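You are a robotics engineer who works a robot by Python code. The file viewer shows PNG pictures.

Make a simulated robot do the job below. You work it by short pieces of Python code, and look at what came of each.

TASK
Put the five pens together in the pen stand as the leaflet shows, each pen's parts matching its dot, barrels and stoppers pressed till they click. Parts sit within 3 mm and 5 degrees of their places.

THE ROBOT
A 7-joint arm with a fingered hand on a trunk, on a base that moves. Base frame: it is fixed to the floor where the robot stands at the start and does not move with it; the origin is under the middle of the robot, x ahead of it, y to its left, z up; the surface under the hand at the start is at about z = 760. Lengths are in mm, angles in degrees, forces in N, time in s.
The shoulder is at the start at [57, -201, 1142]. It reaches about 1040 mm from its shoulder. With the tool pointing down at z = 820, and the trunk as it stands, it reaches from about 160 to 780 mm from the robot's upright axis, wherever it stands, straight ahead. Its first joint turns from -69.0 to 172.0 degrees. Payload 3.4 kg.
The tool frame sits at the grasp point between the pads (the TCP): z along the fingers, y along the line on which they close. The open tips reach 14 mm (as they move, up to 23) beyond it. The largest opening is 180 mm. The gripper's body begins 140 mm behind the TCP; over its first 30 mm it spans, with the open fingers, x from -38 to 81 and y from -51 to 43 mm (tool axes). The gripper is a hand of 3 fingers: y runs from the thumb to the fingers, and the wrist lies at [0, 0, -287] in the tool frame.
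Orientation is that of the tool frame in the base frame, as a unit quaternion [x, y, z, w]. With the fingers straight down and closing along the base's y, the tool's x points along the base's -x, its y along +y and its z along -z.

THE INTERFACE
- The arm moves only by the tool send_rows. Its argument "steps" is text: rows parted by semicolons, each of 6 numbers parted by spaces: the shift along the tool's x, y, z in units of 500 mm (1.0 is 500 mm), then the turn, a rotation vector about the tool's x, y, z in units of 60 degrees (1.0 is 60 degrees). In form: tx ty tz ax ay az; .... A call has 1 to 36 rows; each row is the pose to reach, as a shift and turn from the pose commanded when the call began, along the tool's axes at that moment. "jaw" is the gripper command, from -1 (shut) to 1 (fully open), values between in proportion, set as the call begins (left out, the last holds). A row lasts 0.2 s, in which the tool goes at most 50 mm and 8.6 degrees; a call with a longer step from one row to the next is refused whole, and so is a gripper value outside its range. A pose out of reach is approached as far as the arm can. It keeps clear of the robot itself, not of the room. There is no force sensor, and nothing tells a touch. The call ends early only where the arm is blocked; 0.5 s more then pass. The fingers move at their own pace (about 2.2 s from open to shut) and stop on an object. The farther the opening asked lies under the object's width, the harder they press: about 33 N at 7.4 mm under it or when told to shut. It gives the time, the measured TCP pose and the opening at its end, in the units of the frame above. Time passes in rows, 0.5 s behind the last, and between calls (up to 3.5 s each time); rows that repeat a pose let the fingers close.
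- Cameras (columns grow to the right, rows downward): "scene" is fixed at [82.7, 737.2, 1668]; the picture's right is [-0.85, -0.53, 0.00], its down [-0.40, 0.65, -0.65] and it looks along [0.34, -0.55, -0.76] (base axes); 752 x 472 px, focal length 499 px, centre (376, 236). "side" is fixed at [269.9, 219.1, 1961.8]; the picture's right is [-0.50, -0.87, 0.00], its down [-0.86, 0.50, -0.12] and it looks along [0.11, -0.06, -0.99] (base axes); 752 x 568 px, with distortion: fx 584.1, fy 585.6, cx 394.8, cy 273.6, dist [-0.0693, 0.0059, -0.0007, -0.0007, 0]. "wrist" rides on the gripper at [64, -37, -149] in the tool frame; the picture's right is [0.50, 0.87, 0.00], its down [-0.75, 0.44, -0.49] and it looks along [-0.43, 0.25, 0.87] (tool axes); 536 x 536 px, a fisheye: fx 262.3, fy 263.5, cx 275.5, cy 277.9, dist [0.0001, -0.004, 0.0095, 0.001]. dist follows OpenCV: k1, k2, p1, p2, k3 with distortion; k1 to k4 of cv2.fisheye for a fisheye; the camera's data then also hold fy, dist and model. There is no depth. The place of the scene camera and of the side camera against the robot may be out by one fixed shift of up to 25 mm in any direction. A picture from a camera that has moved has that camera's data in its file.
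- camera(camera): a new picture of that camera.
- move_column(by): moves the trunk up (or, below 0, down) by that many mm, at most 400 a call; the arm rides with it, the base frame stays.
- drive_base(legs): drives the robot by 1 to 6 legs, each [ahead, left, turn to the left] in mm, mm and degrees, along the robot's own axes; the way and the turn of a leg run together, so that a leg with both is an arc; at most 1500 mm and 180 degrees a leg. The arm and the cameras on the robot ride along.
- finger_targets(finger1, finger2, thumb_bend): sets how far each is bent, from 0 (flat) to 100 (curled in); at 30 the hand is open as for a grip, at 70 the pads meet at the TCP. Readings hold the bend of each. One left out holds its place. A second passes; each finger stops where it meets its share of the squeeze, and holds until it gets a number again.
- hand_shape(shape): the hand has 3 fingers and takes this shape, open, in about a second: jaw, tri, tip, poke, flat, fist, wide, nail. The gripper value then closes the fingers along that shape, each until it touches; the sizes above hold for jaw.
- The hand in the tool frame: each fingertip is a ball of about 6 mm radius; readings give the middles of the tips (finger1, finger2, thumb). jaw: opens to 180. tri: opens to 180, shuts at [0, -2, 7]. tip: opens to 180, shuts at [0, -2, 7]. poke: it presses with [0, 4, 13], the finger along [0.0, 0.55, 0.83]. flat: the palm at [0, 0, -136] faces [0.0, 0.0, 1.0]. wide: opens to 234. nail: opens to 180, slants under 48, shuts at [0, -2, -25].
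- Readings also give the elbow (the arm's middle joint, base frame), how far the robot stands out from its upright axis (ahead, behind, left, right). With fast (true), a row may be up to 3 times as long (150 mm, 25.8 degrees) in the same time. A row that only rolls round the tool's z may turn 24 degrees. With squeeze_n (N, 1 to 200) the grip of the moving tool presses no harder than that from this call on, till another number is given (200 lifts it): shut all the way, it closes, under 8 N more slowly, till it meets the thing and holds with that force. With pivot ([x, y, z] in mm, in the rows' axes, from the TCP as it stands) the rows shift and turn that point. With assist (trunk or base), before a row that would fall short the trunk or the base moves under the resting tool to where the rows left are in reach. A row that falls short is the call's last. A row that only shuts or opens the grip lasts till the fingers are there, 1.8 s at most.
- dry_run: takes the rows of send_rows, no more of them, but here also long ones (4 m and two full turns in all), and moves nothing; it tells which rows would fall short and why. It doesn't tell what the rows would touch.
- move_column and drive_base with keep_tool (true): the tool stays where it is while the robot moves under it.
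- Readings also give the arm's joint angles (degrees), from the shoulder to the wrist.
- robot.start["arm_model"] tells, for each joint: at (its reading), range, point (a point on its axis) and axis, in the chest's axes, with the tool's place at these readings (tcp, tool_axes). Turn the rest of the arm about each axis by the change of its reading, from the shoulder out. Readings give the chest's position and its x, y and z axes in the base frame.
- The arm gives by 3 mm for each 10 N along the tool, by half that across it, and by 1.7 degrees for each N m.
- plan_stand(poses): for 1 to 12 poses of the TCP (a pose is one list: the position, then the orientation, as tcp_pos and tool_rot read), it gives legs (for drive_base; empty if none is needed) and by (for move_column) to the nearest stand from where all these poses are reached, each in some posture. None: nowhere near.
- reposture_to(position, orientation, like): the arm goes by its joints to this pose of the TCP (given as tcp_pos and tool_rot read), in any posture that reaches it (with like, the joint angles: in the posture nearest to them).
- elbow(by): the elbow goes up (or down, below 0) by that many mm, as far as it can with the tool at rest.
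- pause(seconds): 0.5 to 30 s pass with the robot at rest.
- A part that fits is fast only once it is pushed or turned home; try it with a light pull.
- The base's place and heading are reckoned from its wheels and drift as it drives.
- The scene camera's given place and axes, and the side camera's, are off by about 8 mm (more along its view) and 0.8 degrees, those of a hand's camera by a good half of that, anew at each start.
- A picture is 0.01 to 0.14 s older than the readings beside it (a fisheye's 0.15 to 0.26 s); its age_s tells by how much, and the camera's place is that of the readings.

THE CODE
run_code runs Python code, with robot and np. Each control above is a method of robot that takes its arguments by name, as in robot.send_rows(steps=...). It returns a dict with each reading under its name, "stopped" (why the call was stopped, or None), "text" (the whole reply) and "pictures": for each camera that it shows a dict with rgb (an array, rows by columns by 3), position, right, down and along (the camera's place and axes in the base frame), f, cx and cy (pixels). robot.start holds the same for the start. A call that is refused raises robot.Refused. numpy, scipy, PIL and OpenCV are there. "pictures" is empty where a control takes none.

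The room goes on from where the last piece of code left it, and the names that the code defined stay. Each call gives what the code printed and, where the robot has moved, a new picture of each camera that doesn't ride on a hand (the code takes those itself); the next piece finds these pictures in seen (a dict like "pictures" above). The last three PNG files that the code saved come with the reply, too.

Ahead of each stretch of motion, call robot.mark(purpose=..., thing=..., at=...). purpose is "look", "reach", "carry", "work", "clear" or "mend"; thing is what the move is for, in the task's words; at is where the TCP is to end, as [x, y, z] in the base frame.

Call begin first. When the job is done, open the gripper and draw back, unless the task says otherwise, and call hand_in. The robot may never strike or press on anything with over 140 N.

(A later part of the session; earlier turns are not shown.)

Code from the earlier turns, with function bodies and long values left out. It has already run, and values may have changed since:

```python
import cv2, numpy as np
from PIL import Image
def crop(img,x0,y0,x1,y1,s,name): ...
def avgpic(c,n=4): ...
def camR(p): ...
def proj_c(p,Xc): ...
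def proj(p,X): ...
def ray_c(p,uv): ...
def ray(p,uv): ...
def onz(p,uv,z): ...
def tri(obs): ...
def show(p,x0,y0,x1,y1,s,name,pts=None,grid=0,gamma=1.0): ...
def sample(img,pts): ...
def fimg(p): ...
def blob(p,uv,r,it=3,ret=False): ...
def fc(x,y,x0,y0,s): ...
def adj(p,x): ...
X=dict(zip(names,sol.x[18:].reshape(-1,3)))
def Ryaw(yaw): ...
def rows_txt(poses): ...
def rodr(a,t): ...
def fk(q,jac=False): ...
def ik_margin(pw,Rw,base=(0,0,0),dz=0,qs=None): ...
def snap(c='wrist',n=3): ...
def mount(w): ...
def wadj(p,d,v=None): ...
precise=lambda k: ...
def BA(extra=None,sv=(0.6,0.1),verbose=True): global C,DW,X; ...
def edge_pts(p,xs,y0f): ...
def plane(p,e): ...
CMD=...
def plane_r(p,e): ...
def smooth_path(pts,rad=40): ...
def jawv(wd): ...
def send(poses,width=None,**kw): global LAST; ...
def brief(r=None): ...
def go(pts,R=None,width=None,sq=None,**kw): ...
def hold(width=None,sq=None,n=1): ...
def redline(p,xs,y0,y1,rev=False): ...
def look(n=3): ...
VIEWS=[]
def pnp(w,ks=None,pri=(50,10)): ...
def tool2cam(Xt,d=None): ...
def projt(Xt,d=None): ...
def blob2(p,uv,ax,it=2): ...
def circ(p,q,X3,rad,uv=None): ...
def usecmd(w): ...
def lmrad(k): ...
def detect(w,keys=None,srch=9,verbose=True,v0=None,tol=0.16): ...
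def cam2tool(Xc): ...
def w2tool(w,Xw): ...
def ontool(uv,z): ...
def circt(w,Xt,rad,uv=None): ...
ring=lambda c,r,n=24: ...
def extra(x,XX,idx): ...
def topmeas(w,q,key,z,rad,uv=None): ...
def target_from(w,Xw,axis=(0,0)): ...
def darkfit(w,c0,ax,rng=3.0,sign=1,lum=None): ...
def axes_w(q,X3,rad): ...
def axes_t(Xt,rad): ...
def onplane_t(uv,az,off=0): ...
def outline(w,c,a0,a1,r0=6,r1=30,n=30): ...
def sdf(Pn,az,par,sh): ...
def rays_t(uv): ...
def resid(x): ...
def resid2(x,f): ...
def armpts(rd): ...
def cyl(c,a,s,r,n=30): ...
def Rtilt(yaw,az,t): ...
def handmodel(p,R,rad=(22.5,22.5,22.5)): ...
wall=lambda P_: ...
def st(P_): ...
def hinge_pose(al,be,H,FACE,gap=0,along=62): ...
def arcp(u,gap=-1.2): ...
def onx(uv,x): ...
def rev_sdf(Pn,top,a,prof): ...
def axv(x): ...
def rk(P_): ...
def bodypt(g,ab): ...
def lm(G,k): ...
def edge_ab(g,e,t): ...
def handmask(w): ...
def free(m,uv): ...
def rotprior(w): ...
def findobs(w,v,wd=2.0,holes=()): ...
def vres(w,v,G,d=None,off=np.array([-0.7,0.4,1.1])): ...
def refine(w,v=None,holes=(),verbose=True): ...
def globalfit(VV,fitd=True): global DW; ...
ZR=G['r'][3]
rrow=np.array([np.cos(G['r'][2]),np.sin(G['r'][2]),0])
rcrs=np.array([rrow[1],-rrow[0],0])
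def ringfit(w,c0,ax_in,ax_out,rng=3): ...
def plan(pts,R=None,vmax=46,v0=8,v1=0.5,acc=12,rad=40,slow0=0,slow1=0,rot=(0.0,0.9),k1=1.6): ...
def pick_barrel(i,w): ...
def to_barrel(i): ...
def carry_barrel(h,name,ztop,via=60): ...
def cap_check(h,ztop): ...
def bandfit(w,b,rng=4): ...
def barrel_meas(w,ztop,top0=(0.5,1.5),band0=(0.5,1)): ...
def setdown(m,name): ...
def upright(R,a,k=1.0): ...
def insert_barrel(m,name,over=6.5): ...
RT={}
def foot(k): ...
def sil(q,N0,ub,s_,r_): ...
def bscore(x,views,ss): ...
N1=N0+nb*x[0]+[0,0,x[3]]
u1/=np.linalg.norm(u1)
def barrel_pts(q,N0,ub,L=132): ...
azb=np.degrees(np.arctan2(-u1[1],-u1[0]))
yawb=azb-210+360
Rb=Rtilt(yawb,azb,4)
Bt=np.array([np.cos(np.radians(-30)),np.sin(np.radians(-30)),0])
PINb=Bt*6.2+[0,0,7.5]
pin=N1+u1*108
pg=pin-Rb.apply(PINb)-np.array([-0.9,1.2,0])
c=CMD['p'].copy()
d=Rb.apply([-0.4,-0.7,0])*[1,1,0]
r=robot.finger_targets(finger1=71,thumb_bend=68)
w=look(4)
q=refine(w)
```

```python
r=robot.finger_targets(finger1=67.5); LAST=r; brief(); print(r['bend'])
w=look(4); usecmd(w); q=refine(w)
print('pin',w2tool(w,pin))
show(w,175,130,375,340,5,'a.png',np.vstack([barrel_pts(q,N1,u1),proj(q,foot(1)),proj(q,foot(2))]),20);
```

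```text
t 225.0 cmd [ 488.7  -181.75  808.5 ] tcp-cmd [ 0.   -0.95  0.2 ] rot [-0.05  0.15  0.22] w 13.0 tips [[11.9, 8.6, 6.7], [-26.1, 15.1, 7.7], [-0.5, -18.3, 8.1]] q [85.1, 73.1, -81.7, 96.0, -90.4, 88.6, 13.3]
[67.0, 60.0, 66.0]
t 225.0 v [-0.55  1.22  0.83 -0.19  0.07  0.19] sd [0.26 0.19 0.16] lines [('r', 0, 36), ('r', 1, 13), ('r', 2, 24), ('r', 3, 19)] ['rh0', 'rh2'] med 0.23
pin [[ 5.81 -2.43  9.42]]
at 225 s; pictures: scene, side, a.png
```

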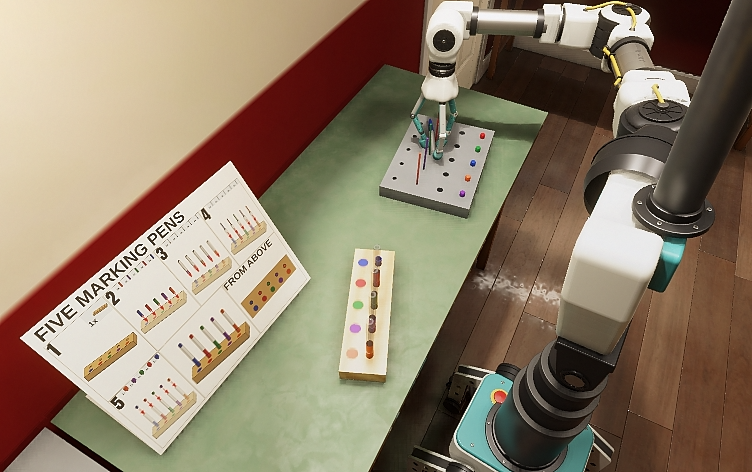

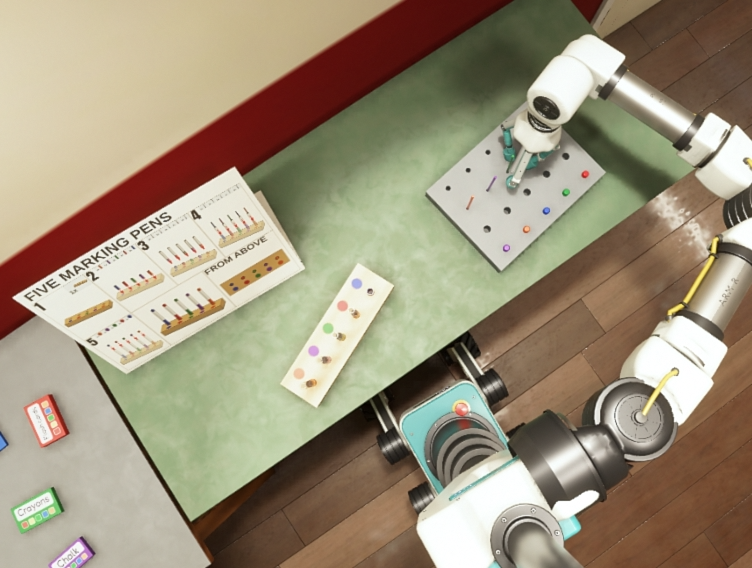

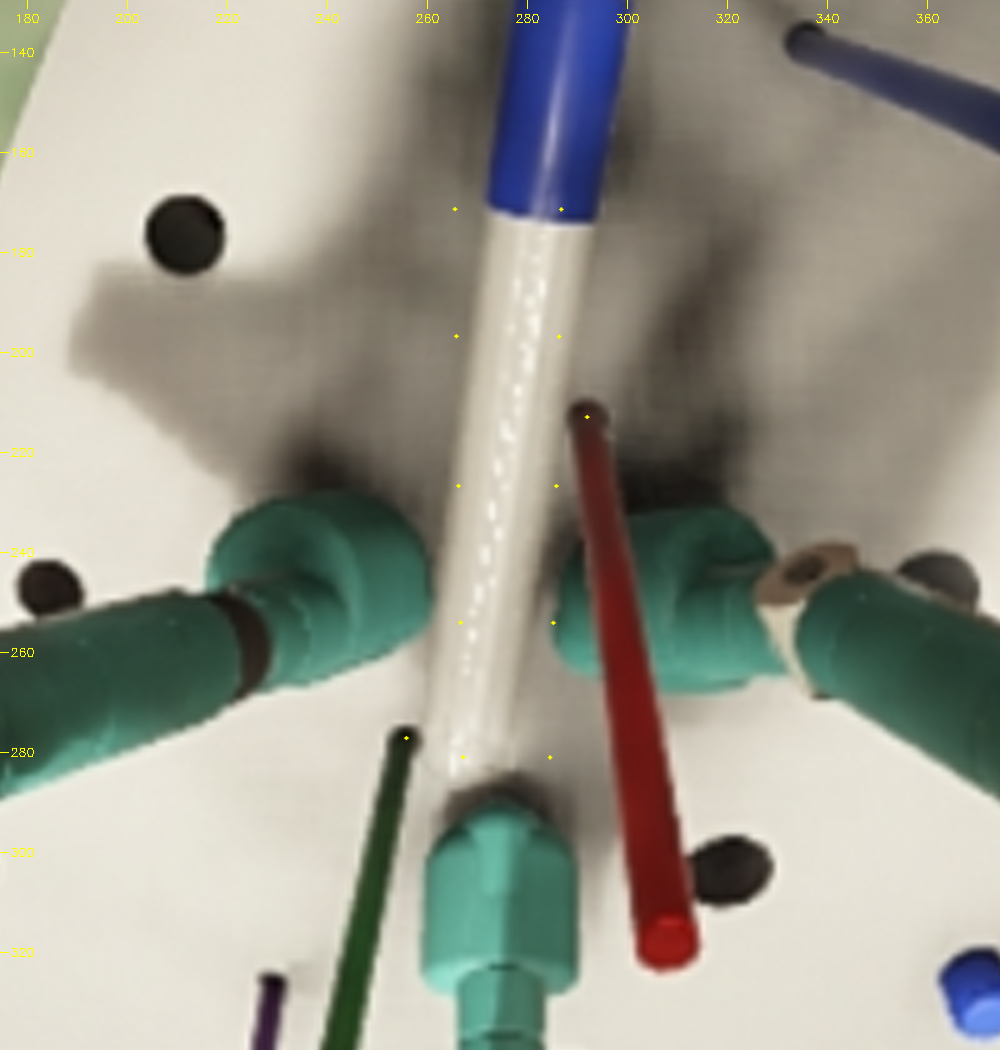

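```python
r=robot.finger_targets(thumb_bend=70); LAST=r; brief(); print(r['bend'])
w=look(4); usecmd(w); q=refine(w)
print('pin',w2tool(w,pin))
show(w,175,130,375,340,5,'a.png',np.vstack([barrel_pts(q,N1,u1),proj(q,foot(1)),proj(q,foot(2))]),20);
```

```text
t 226.2 cmd [ 488.7  -181.75  808.5 ] tcp-cmd [ 0.   -0.95  0.5 ] rot [-0.14  0.22  0.06] w 6.5 tips [[14.2, 7.9, 7.4], [-26.1, 15.1, 7.7], [-0.4, -7.8, 7.7]] q [85.1, 73.1, -81.6, 96.0, -90.4, 88.6, 13.3]
[66.0, 60.0, 70.0]
t 226.2 v [-0.68  1.13  0.93 -0.17  0.05  0.19] sd [0.3  0.19 0.17] lines [('r', 0, 36), ('r', 1, 12), ('r', 2, 24), ('r', 3, 20)] ['rh0', 'rh2'] med 0.23
pin [[ 5.8  -2.51  9.52]]
at 226 s; pictures: scene, side, a.png
```

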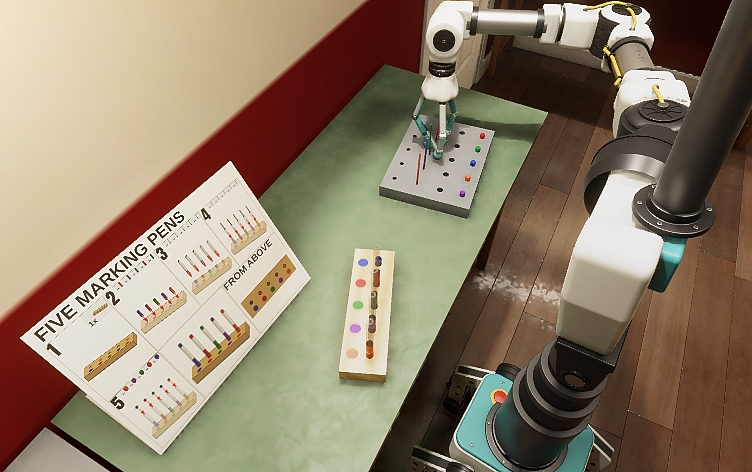

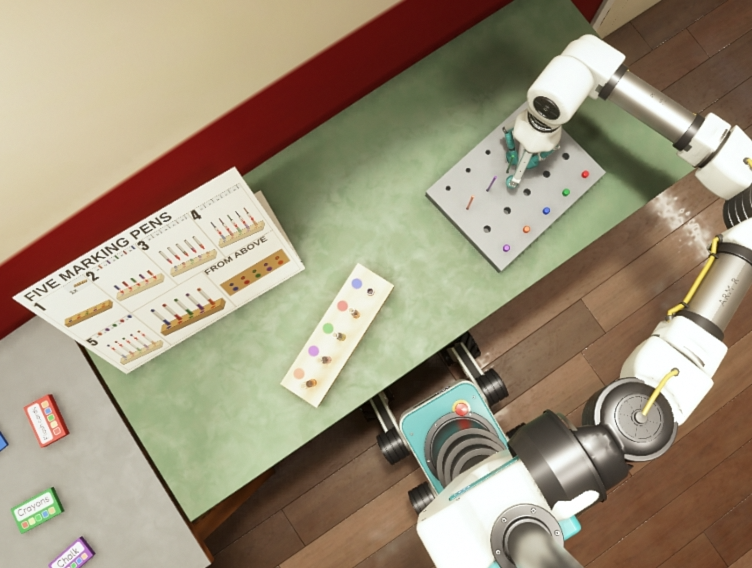

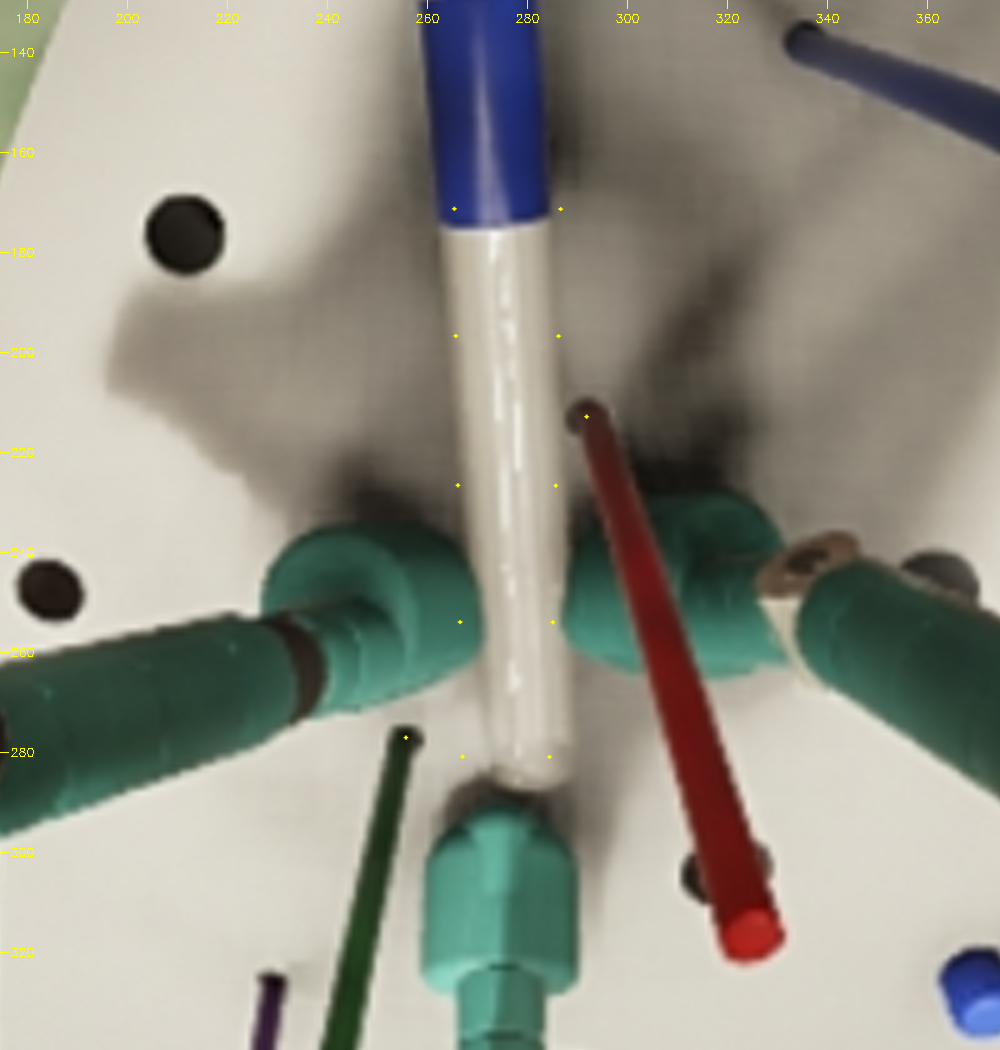

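```python
c_,dr,res=circ(w,q,onz(q,[324.5,316],891.6)[0],2.35); Pr=onz(q,c_,891.6)[0]; print(Pr,Pr-foot(1))
Image.fromarray(w['rgb']).resize((1072,1072),Image.BICUBIC).save('b.png')
hz=lambda P_,dz:w2tool(w,P_-[0,0,dz])[0]
for dz in (0,30,60,92):
    P_=foot(1)+(Pr-foot(1))*min(1,(dz+6)/98.5); t=hz(P_,dz); print(dz,t,'dist f1 plane',t@[0.5,-0.866,0],'n',t@[0.5,0.866,0])
```

```text
[ 493.64 -214.78  891.6 ] [-4.95 -2.57 98.52]
0 [32.97 -5.64  8.11] dist f1 plane 21.368780997427884 n 11.60379844879751
30 [33.5  -4.02  8.13] dist f1 plane 20.23144059549332 n 13.264293570499513
60 [34.02 -2.41  8.15] dist f1 plane 19.09410019355874 n 14.924788692201515
92 [34.58 -0.68  8.17] dist f1 plane 17.88093709816184 n 16.69598348868364
at 226 s; pictures: b.png
```

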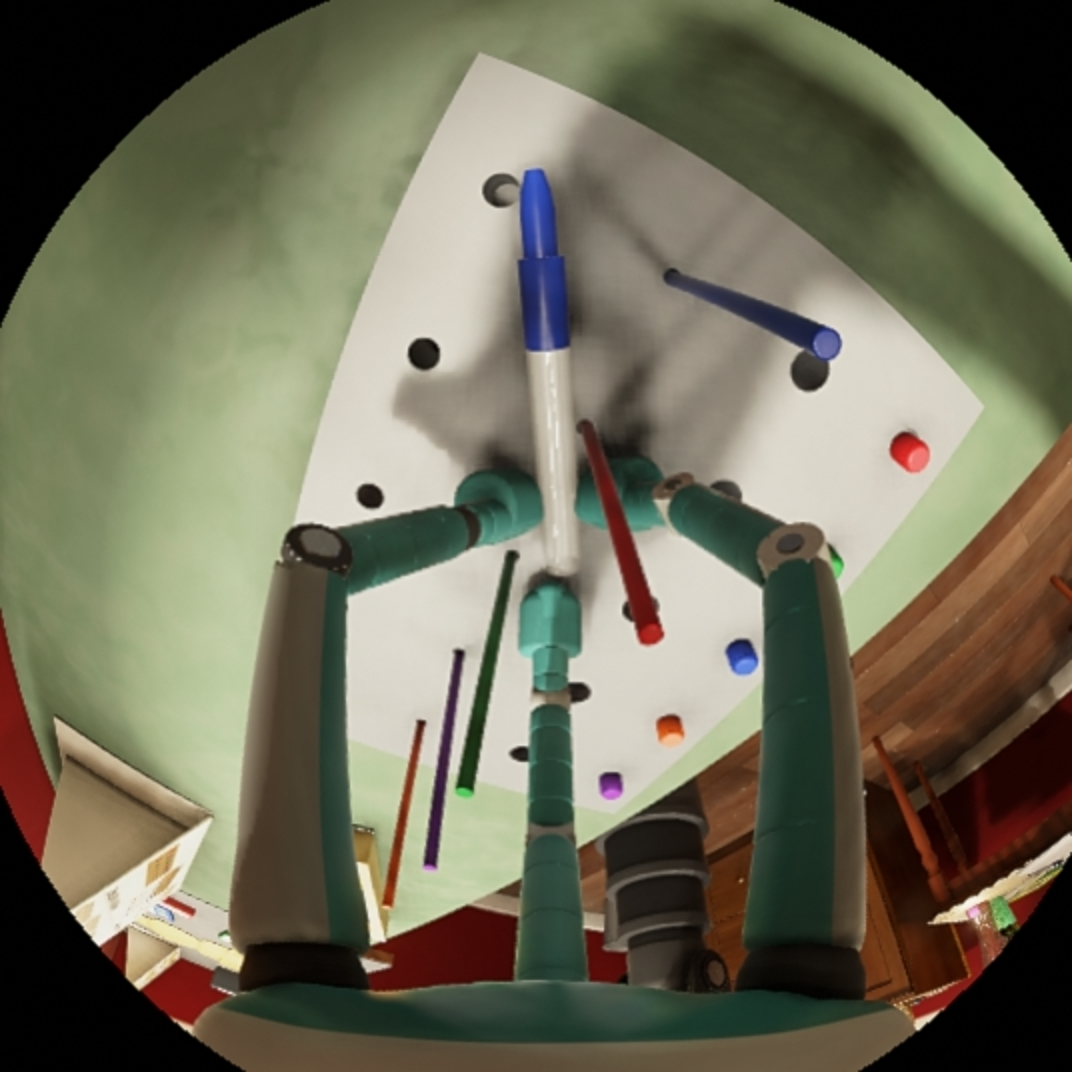

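```python
c=CMD['p'].copy()
robot.mark(purpose='mend',thing='blue barrel',at=[c[0],c[1],925])
go([c+[0,0,24]],vmax=8,acc=3,v0=3)
w=look(3); usecmd(w); q=refine(w)
show(w,175,60,375,340,4,'a.png',None,20);
s=snap('scene',3); show(s,390,70,490,170,9,'b.png',None,10);
```

```text
t 227.7 cmd [ 488.7  -181.75  832.5 ] tcp-cmd [0.1  0.15 2.3 ] rot [-0.14  0.22  0.06] w 6.1 tips [[15.8, 7.2, 7.7], [-26.1, 15.1, 7.7], [-0.4, -7.8, 7.7]] q [86.8, 73.2, -80.2, 96.4, -89.6, 91.5, 13.6]
t 227.7 v [-0.58  2.21 -0.14 -0.18  0.02  0.19] sd [0.37 0.25 0.22] lines [('r', 0, 36), ('r', 1, 14), ('r', 2, 25), ('r', 3, 22)] ['rh0', 'rh2'] med 0.22
at 228 s; pictures: scene, side, a.png, b.png
```

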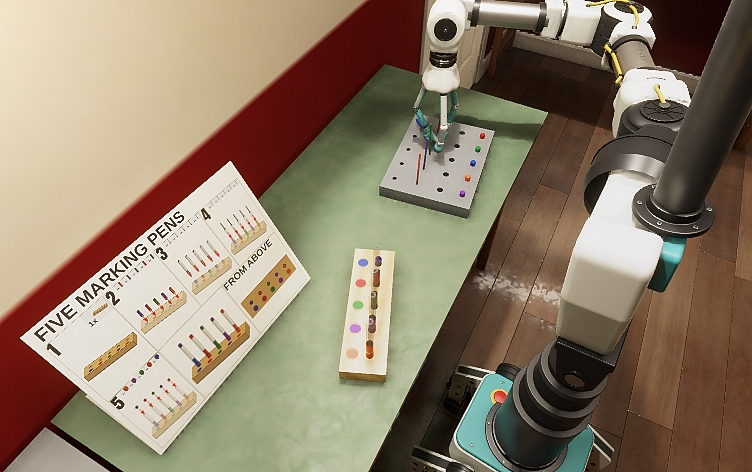

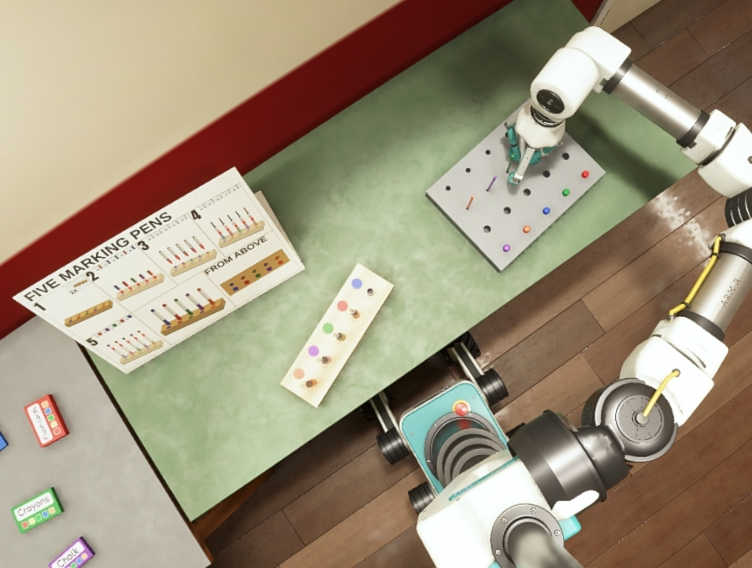

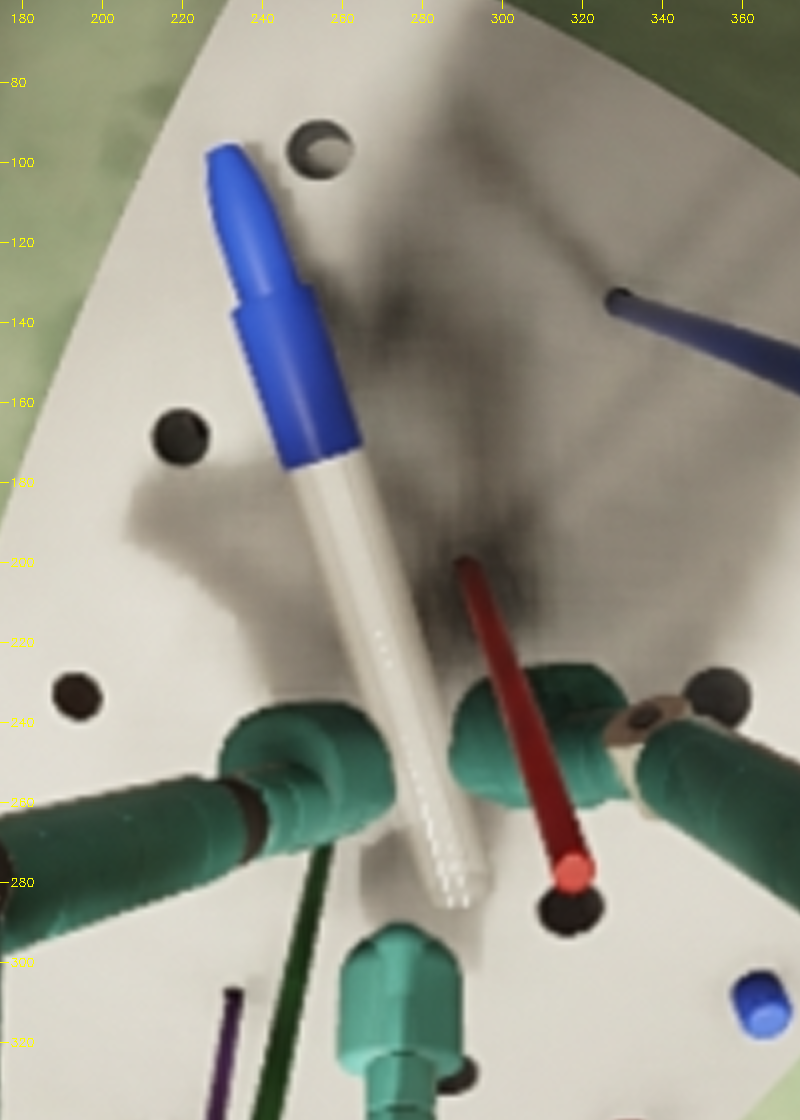

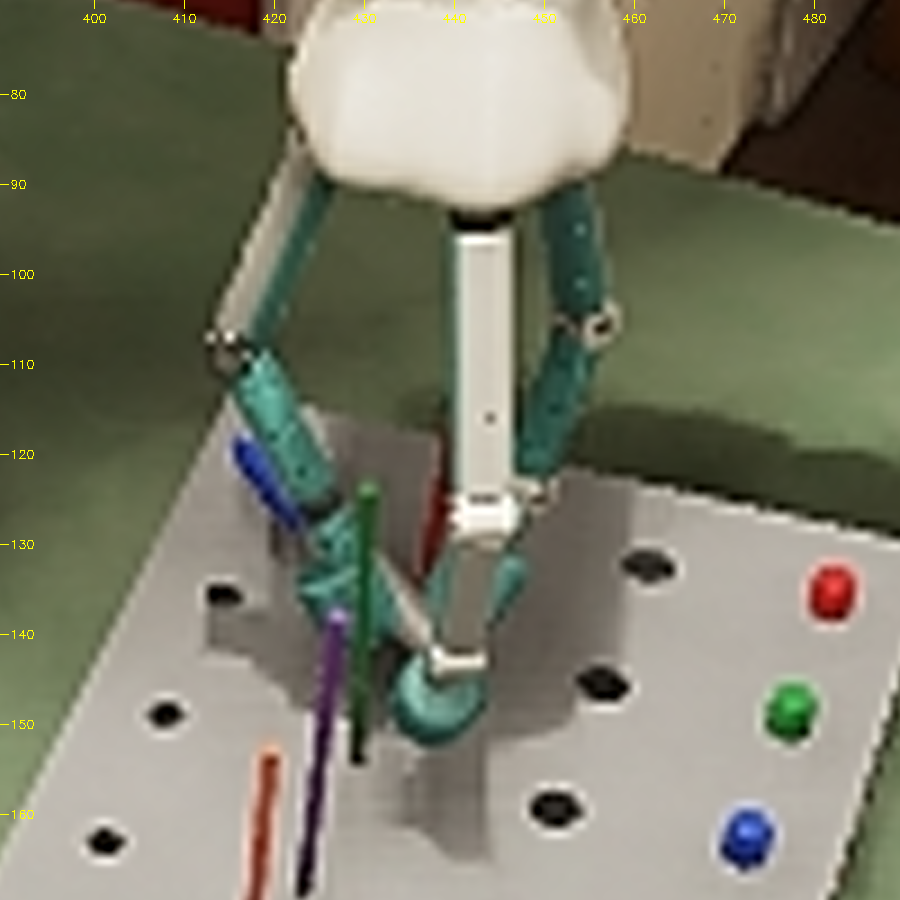

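```python
from scipy.optimize import least_squares
def fit_axis(obs,pinm,s0=106,x0=(-48,5)):
    # obs: list of (s,uv); pinm: pinch midpoint (tool); params: az,el of rear->nose direction, s at pinch, offset(3)
    def mk(x):
        az,el=np.radians(x[:2]); a=np.array([np.cos(az)*np.cos(el),np.sin(az)*np.cos(el),np.sin(el)]); return a,pinm+x[3:6]
    def res(x):
        a,p=mk(x); return np.r_[np.concatenate([(projt(p+a*(x[2]-s_))[0]-uv)/0.8 for s_,uv in obs]),x[3:6]/1.0]
    s=least_squares(res,np.r_[x0,s0,0,0,0]); a,p=mk(s.x); print(np.round(s.x,1),np.round(s.fun,1)); return a,p,s.x[2]
tp=np.array(LAST['fingertips']); pinm=(tp[0]+tp[2])/2+[0,0,1]
a,pp_,sp=fit_axis([(1,(230.7,96.8)),(27,(242.7,134.5)),(54,(254.8,173.2)),(131.5,(289.3,281))],pinm)
print(a,pp_,sp,'world',Rb.apply(a),'tip',w['cmd'][0]+Rb.apply(pp_+a*sp))
```

```text
[-46.8   5.5 107.8  -0.2  -0.1   0.6] [-0.3  0.4 -0.3 -1.1  0.7  0.1 -0.   0.7 -0.2 -0.1  0.6]
[ 0.68 -0.73  0.1 ] [ 7.52 -0.38  9.34] 107.80008948366702 world [ 0.82 -0.55 -0.16] tip [ 578.35 -247.67  805.33]
at 228 s; pictures: none, as the robot has not moved
```

```python
PINb=pp_.copy(); azt=np.degrees(np.arctan2(a[1],a[0])); azW=np.degrees(np.arctan2(-rrow[1],-rrow[0])); yawW=(azW-180+azt)%360; print(azW,yawW)
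Lb=107.
def piv_pose(al,be,gap=0,ztip=777,cr=112):
    a_=np.radians(al); se=(ZR-ztip)/np.sin(a_)
    D=max(Lb*np.cos(a_)+2.2*np.sin(a_),(Lb-se)*np.cos(a_)+4.3/np.sin(a_) if al>60 else -99)+gap
    pin=X['rh0']+rrow*(262.3+D)+rcrs*cr; pin[2]=ztip+Lb*np.sin(a_)
    R=Rtilt(yawW,azW,be); return pin-R.apply(PINb)-np.array([-0.8,1.0,1.0]),R
ps,Rs=piv_pose(35.5,30,gap=9); print(ps)
c=CMD['p'].copy(); v1=X['rh0']+rrow*170+rcrs*108
P=plan([[c[0],c[1],938],[v1[0],v1[1],940],[ps[0],ps[1],925],ps],R=Rs,rad=26,vmax=30,acc=5,v0=4,rot=(0.36,0.85))
print(len(P))
for p_,R_ in P: 
    tip=p_+R_.apply(PINb+a*sp); print(np.round(rk(p_)[0]),round(p_[2]),'tip',np.round(rk(tip)[0]),round(tip[2]))
r=robot.dry_run(steps=rows_txt(P[:36])); print(r['text'][:600])
```

```text
-77.52627179965697 55.723387136361964
[492.36  96.2  848.94]
21
[88. 54.] 839 tip [  4. 127.] 812
[88. 54.] 850 tip [  4. 127.] 823
[88. 54.] 866 tip [  4. 127.] 838
[88. 54.] 886 tip [  4. 127.] 859
[88. 54.] 912 tip [  4. 127.] 884
[98. 61.] 936 tip [ 15. 134.] 909
[123.  77.] 939 tip [ 39. 150.] 912
[147.  93.] 939 tip [ 63. 166.] 912
[173. 106.] 939 tip [ 88. 175.] 909
[202. 110.] 937 tip [113. 173.] 903
[231. 111.] 935 tip [139. 166.] 895
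[261. 113.] 933 tip [166. 156.] 886
[290. 114.] 930 tip [194. 146.] 876
[319. 116.] 928 tip [224. 136.] 868
[347. 117.] 923 tip [254. 127.] 857
[358. 118.] 902 tip [268. 119.] 832
[359. 118.] 882 tip [270. 114.] 809
[359. 118.] 866 tip [271. 113.] 793
[359. 118.] 855 tip [271. 113.] 782
[359. 118.] 850 tip [271. 113.] 777
[359. 118.] 849 tip [271. 113.] 776
every row is in reach
fingertips at the last pose, as now bent (base frame): [[475.0, 92.0, 842.0], [493.0, 126.0, 859.0], [496.0, 96.0, 841.0]]
at 228 s; pictures: scene, side
```

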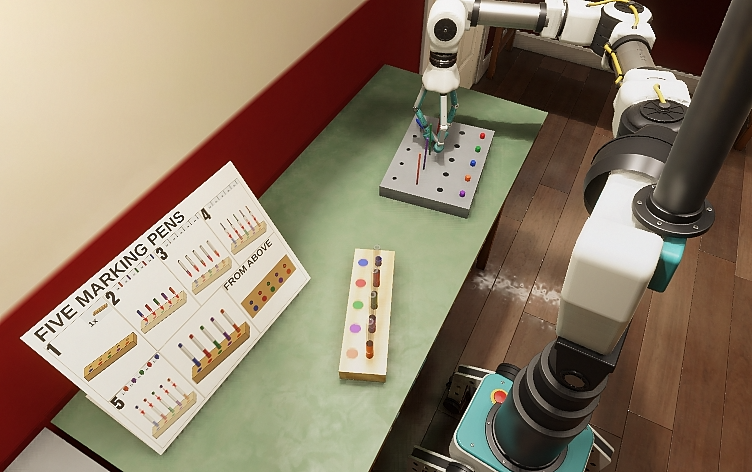

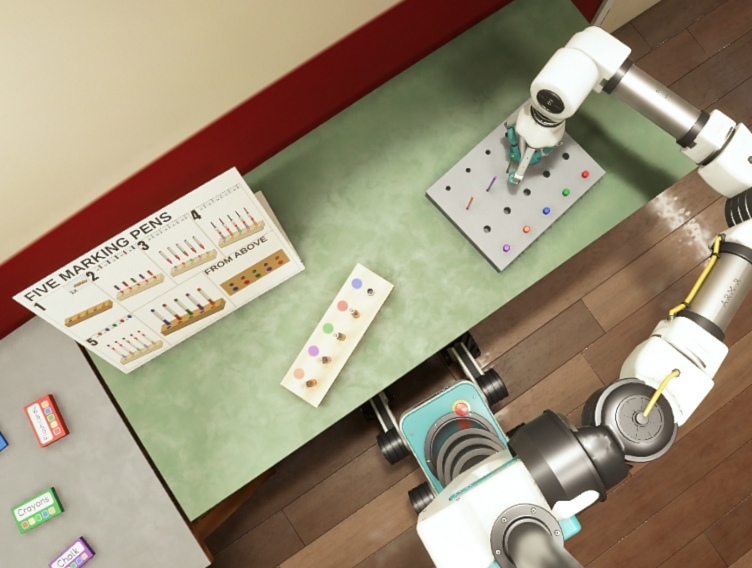

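```python
robot.mark(purpose='mend',thing='blue barrel',at=ps.tolist())
send(P); brief()
w=look(4); usecmd(w); q=refine(w)
Image.fromarray(w['rgb']).resize((1072,1072),Image.BICUBIC).save('a.png')
show(w,195,60,335,310,4,'b.png',[projt(PINb+a*(sp-s_))[0] for s_ in (1,27,54,131.5)],20);
s=snap('scene',3); show(s,340,130,440,250,8,'c.png',None,10);
```

```text
t 232.2 cmd [492.36  96.2  848.94] tcp-cmd [-0.56 -0.1   3.26] rot [0.18 0.02 0.11] w 5.9 tips [[15.8, 7.2, 7.7], [-26.1, 15.1, 7.7], [0.5, -6.3, 8.2]] q [81.6, 56.1, -78.5, 100.1, -72.5, 75.1, 73.8]
t 232.2 v [-0.41  1.03  1.38  0.23  0.03  0.12] sd [0.45 0.13 0.66] lines [('s', 3, 6), ('r', 1, 28), ('r', 3, 6)] ['d1', 'd2', 'd3'] med 0.22
at 232 s; pictures: scene, side, a.png, b.png, c.png
```

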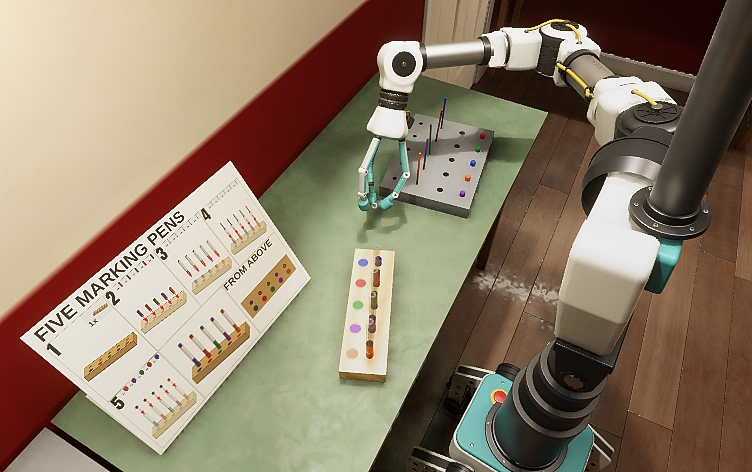

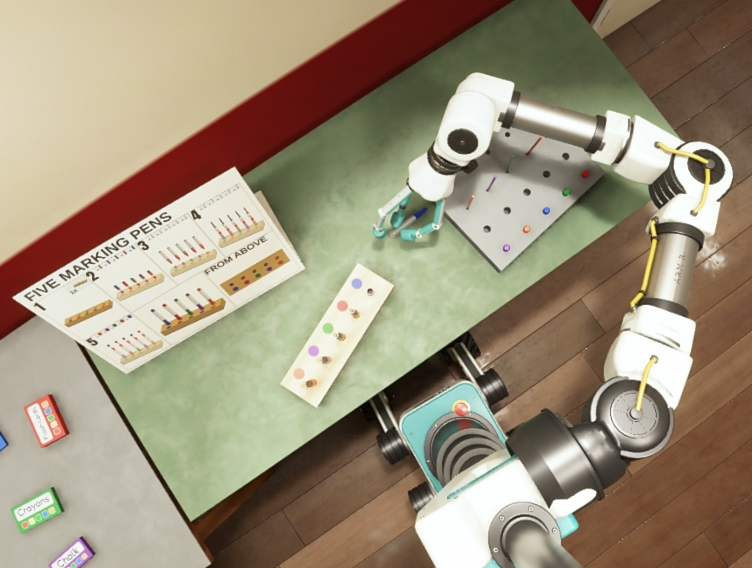

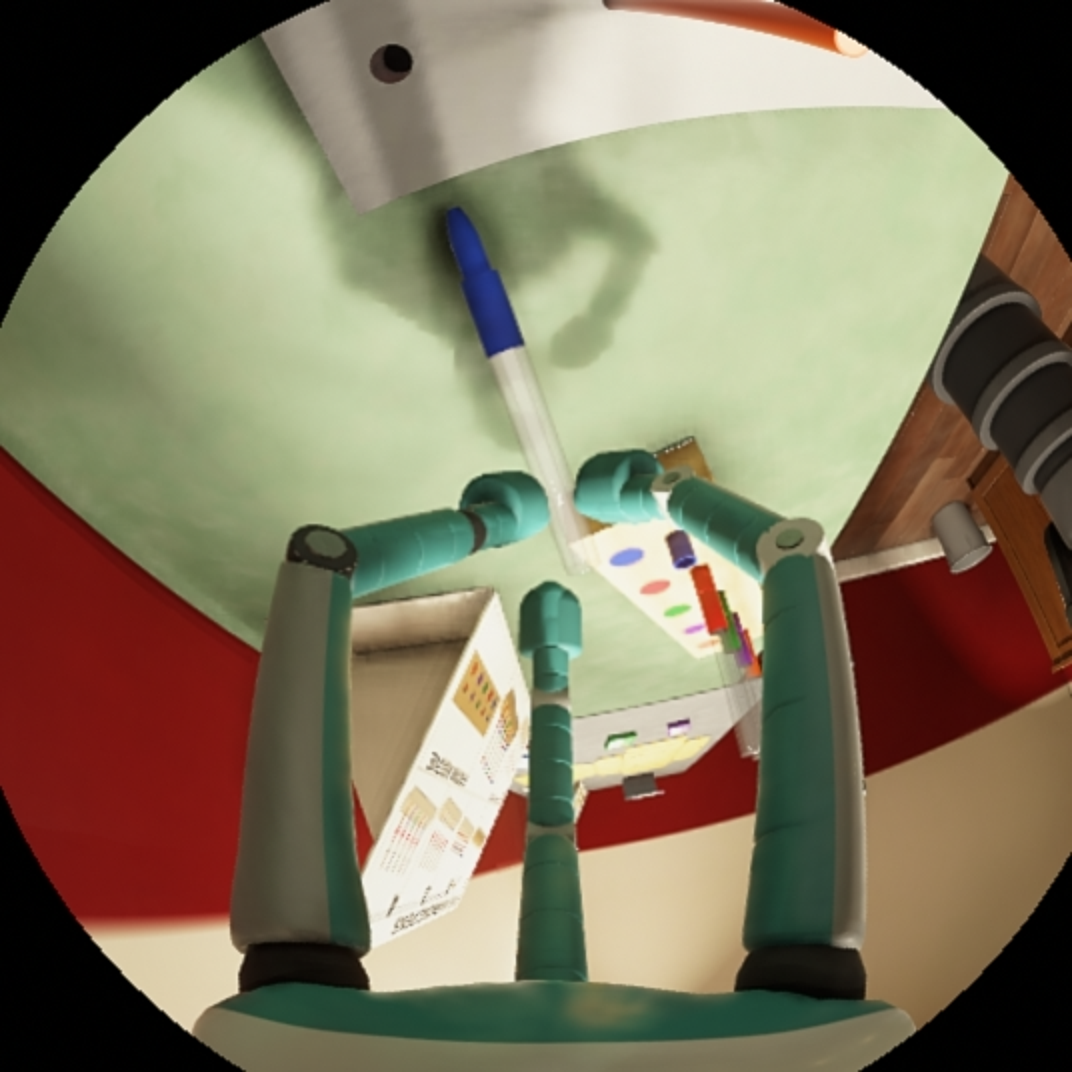

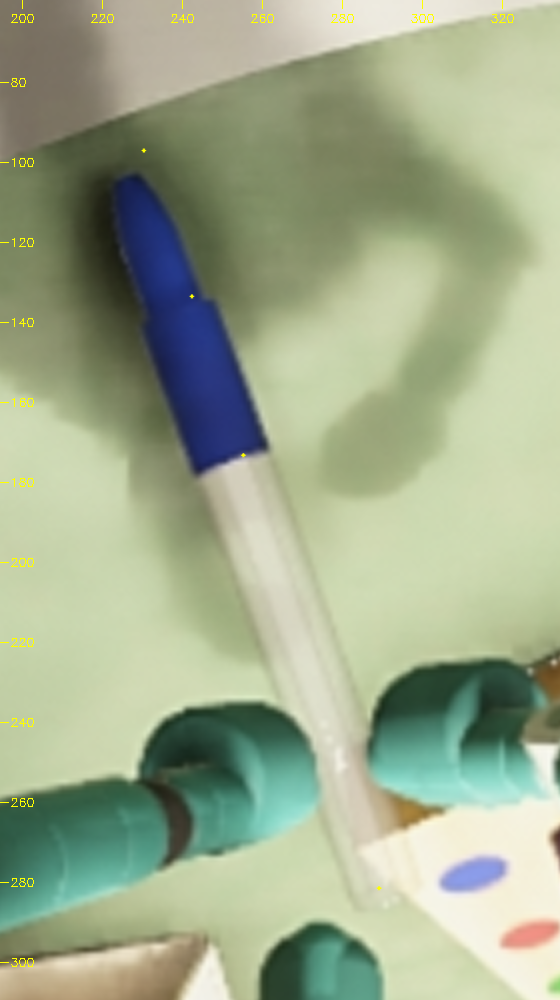

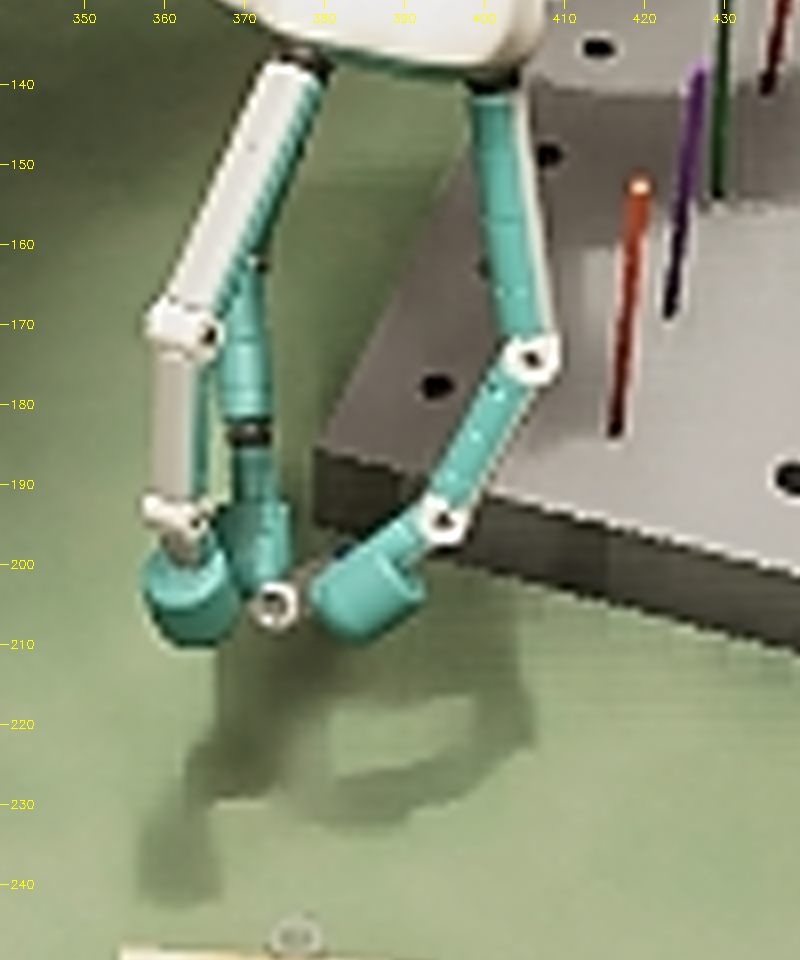

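```python
tp=np.array(LAST['fingertips']); pinm=(tp[0]+tp[2])/2+[0,0,1]
a2,pp2,sp2=fit_axis([(1,(226.6,104.2)),(27,(239.3,137.3)),(54,(252.4,175.2)),(131.5,(289.3,281.7))],pinm,x0=(-48,12))
tipw=q['position']+camR(q).T@tool2cam(pp2+a2*sp2)[0]; pw=q['position']+camR(q).T@tool2cam(pp2)[0]
print(a2,pp2,sp2,'world',Rs.apply(a2),np.degrees(np.arcsin(-Rs.apply(a2)[2])),'tip',rk(tipw),tipw[2],'pin',rk(pw),pw[2])
print('orange refill in tool',w2tool(w,RT[4]))
sd=snap('side',3); show(sd,370,170,470,270,9,'a.png',None,10);
```

```text
[-49.2  11.2 108.3  -1.2  -0.9   0.6] [ 0.3 -0.1 -0.4  0.1 -0.  -0.8  0.9  0.7 -1.2 -0.9  0.6]
[ 0.64 -0.74  0.19] [ 6.99 -0.4   9.53] 108.284510697007 world [ 0.2  -0.72 -0.66] 41.1680016587842 tip [[279.41 117.28]] 768.5013607701597 pin [[360.5  112.54]] 840.1089690300328
orange refill in tool [[ 111.22  -30.75 -103.2 ]]
at 232 s; pictures: a.png
```

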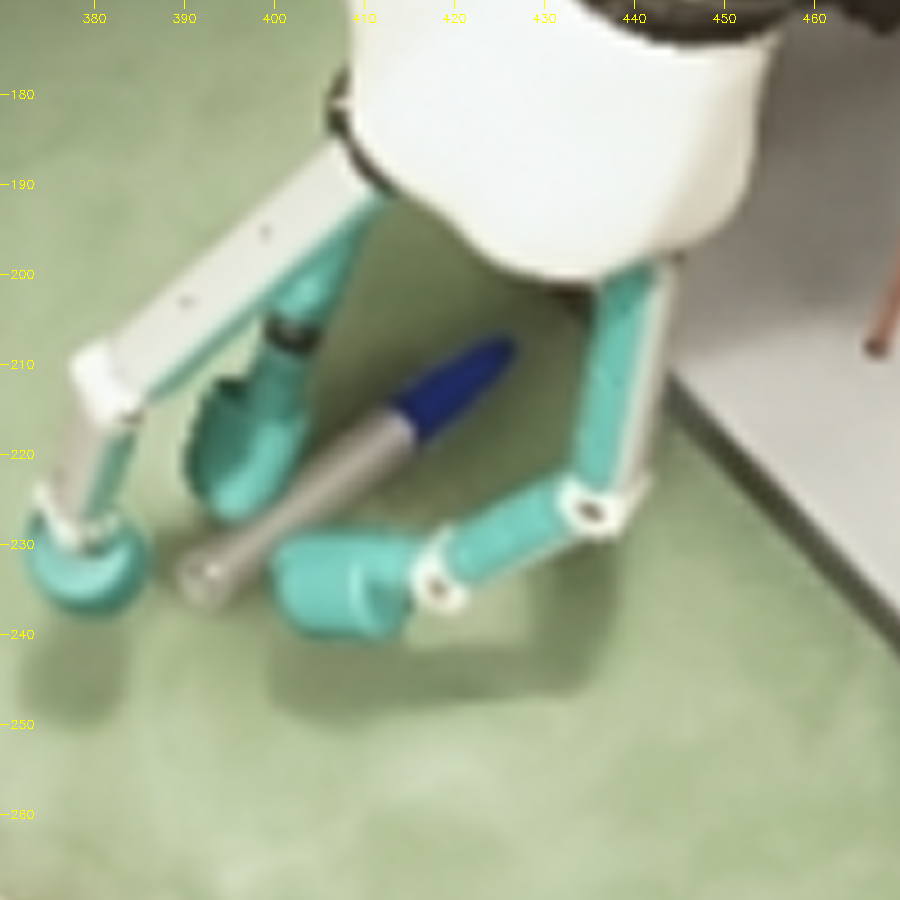

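```python
PINb=pp2.copy(); yawW=(azW-180-49.2)%360; Lb=107.5
P=[piv_pose(42,30,gap=11,ztip=771,cr=113),piv_pose(43,29,gap=5,ztip=774,cr=114),piv_pose(44,28,gap=0.5,ztip=776,cr=115)]
for al in np.arange(48,72.1,4): P.append(piv_pose(al,28-(al-44)*0.55,cr=115.5))
P.append(P[-1])
print([np.round(p_).tolist() for p_,_ in P])
robot.mark(purpose='mend',thing='blue barrel',at=P[-1][0].tolist())
send(P); brief()
w=look(4); usecmd(w); q=refine(w)
show(w,195,110,335,310,5,'b.png',None,20);
s=snap('scene',3); show(s,340,130,440,230,9,'c.png',None,10);
```

```text
[[494.0, 91.0, 853.0], [497.0, 84.0, 857.0], [499.0, 79.0, 860.0], [501.0, 74.0, 867.0], [502.0, 69.0, 871.0], [503.0, 63.0, 876.0], [504.0, 58.0, 880.0], [506.0, 52.0, 883.0], [507.0, 45.0, 886.0], [508.0, 39.0, 889.0], [508.0, 39.0, 889.0]]
t 234.7 cmd [508.42  38.88 888.6 ] tcp-cmd [-1.52 -0.88  1.1 ] rot [0.18 0.06 0.06] w 5.0 tips [[15.8, 7.2, 7.7], [-26.1, 15.1, 7.7], [0.5, -6.3, 8.2]] q [93.0, 54.2, -81.0, 100.3, -81.1, 88.8, 83.0]
t 234.7 v [-1.68  0.5  -0.6   0.47 -0.1   0.05] sd [0.45 0.19 0.22] lines [('s', 0, 12), ('s', 3, 13), ('r', 1, 35), ('r', 2, 8), ('r', 3, 18)] ['d0', 'd1', 'rh3', 'rh4'] med 0.23
at 235 s; pictures: scene, side, b.png, c.png
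```

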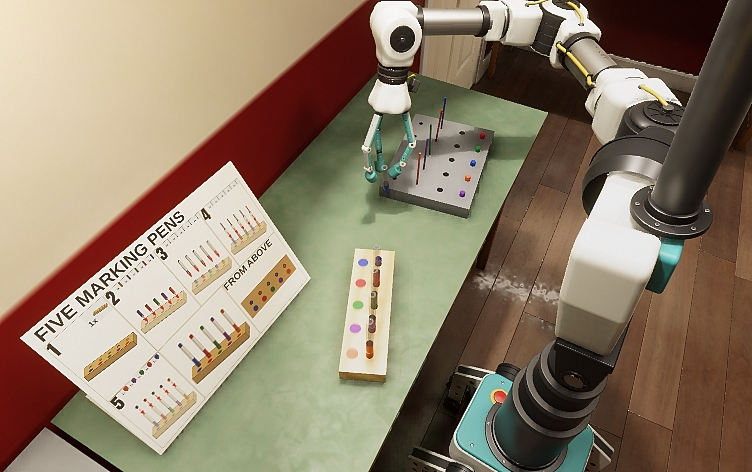

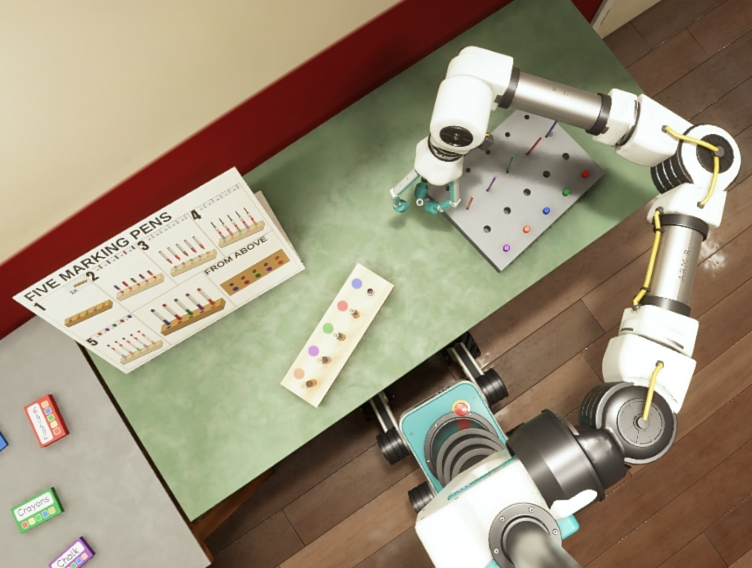

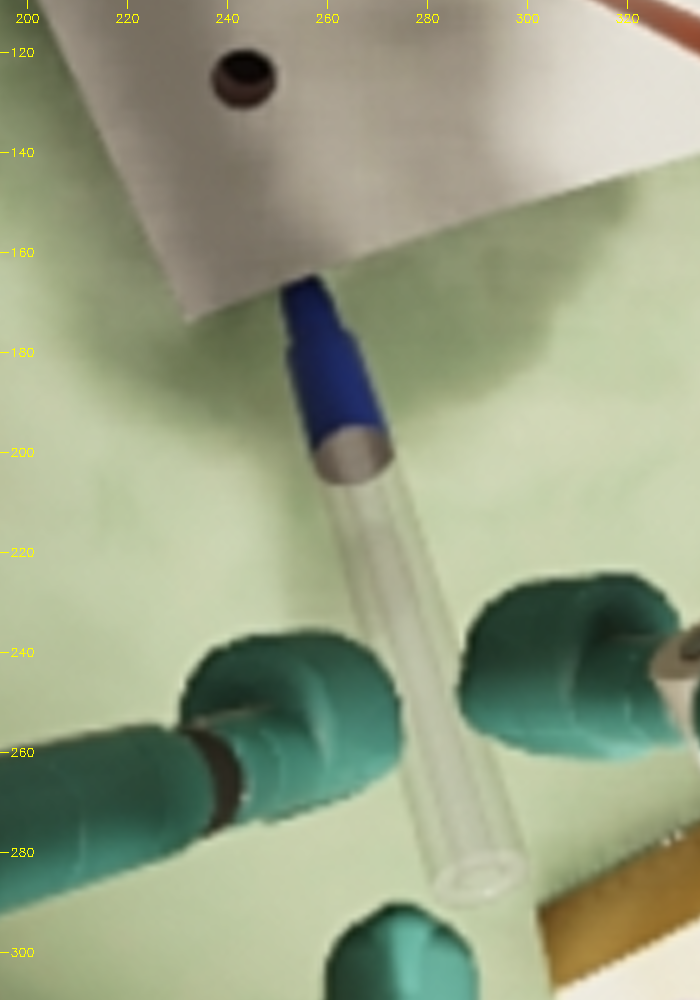

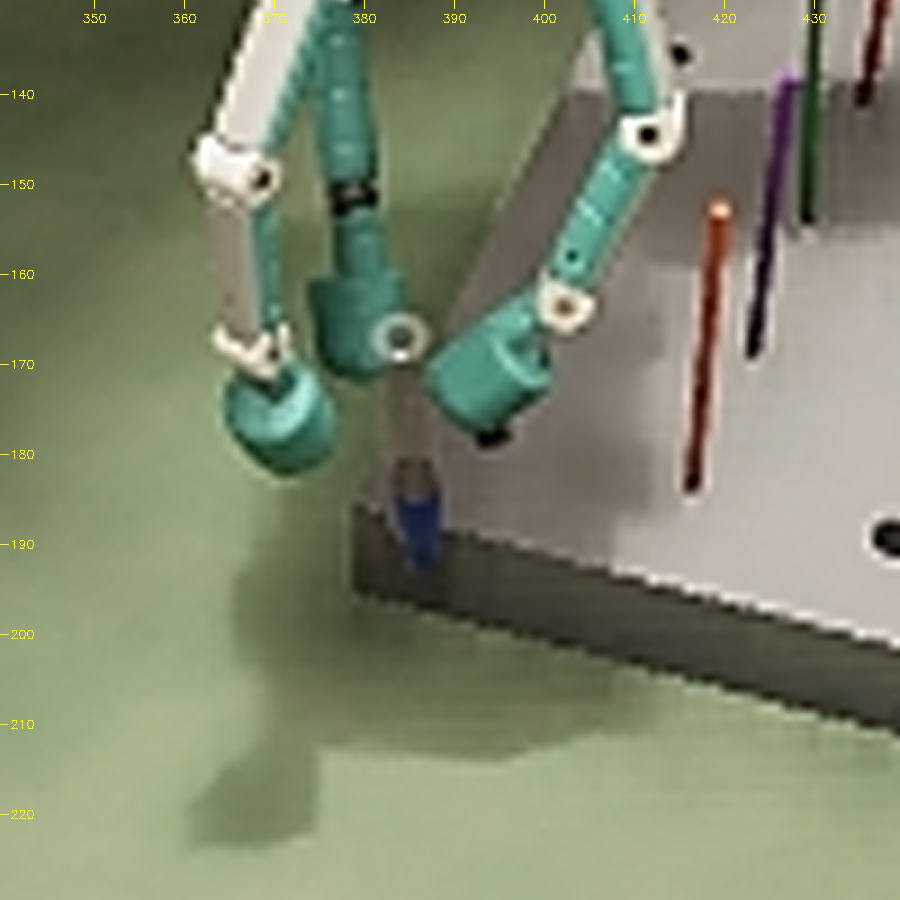

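```python
P=[piv_pose(al,be,cr=115.5) for al,be in ((76,10),(80,7.5),(84,5),(88,2.5),(92,0.8),(95,0),(96,0),(96,0))]
e=P[-1][0]; Rv=P[-1][1]
P+=[(e+rrow*d_+[0,0,z_],Rv) for d_,z_ in ((4,0),(10,2),(15,6),(17,9),(17,9))]
robot.mark(purpose='mend',thing='blue barrel',at=P[-1][0].tolist())
send(P); brief()
w=look(4); usecmd(w); q=refine(w)
show(w,235,180,315,305,8,'b.png',None,10);
s=snap('scene',3); show(s,340,130,440,230,9,'c.png',None,10);
```

```text
t 237.5 cmd [513.03  18.05 901.44] tcp-cmd [-0.83 -0.55  1.16] rot [ 0.05 -0.1   0.11] w 2.4 tips [[10.9, 6.3, 6.7], [-26.1, 15.1, 7.7], [-0.4, -7.3, 7.2]] q [98.1, 50.1, -83.3, 101.6, -88.2, 97.1, 88.4]
t 237.5 v [-2.05 -0.77 -1.27  0.04 -0.2   0.06] sd [0.51 0.24 0.22] lines [('s', 0, 13), ('s', 3, 11), ('r', 1, 36), ('r', 2, 17), ('r', 3, 28)] ['d1', 'rh2', 'rh3', 'rh4'] med 0.22
at 237 s; pictures: scene, side, b.png, c.png
```

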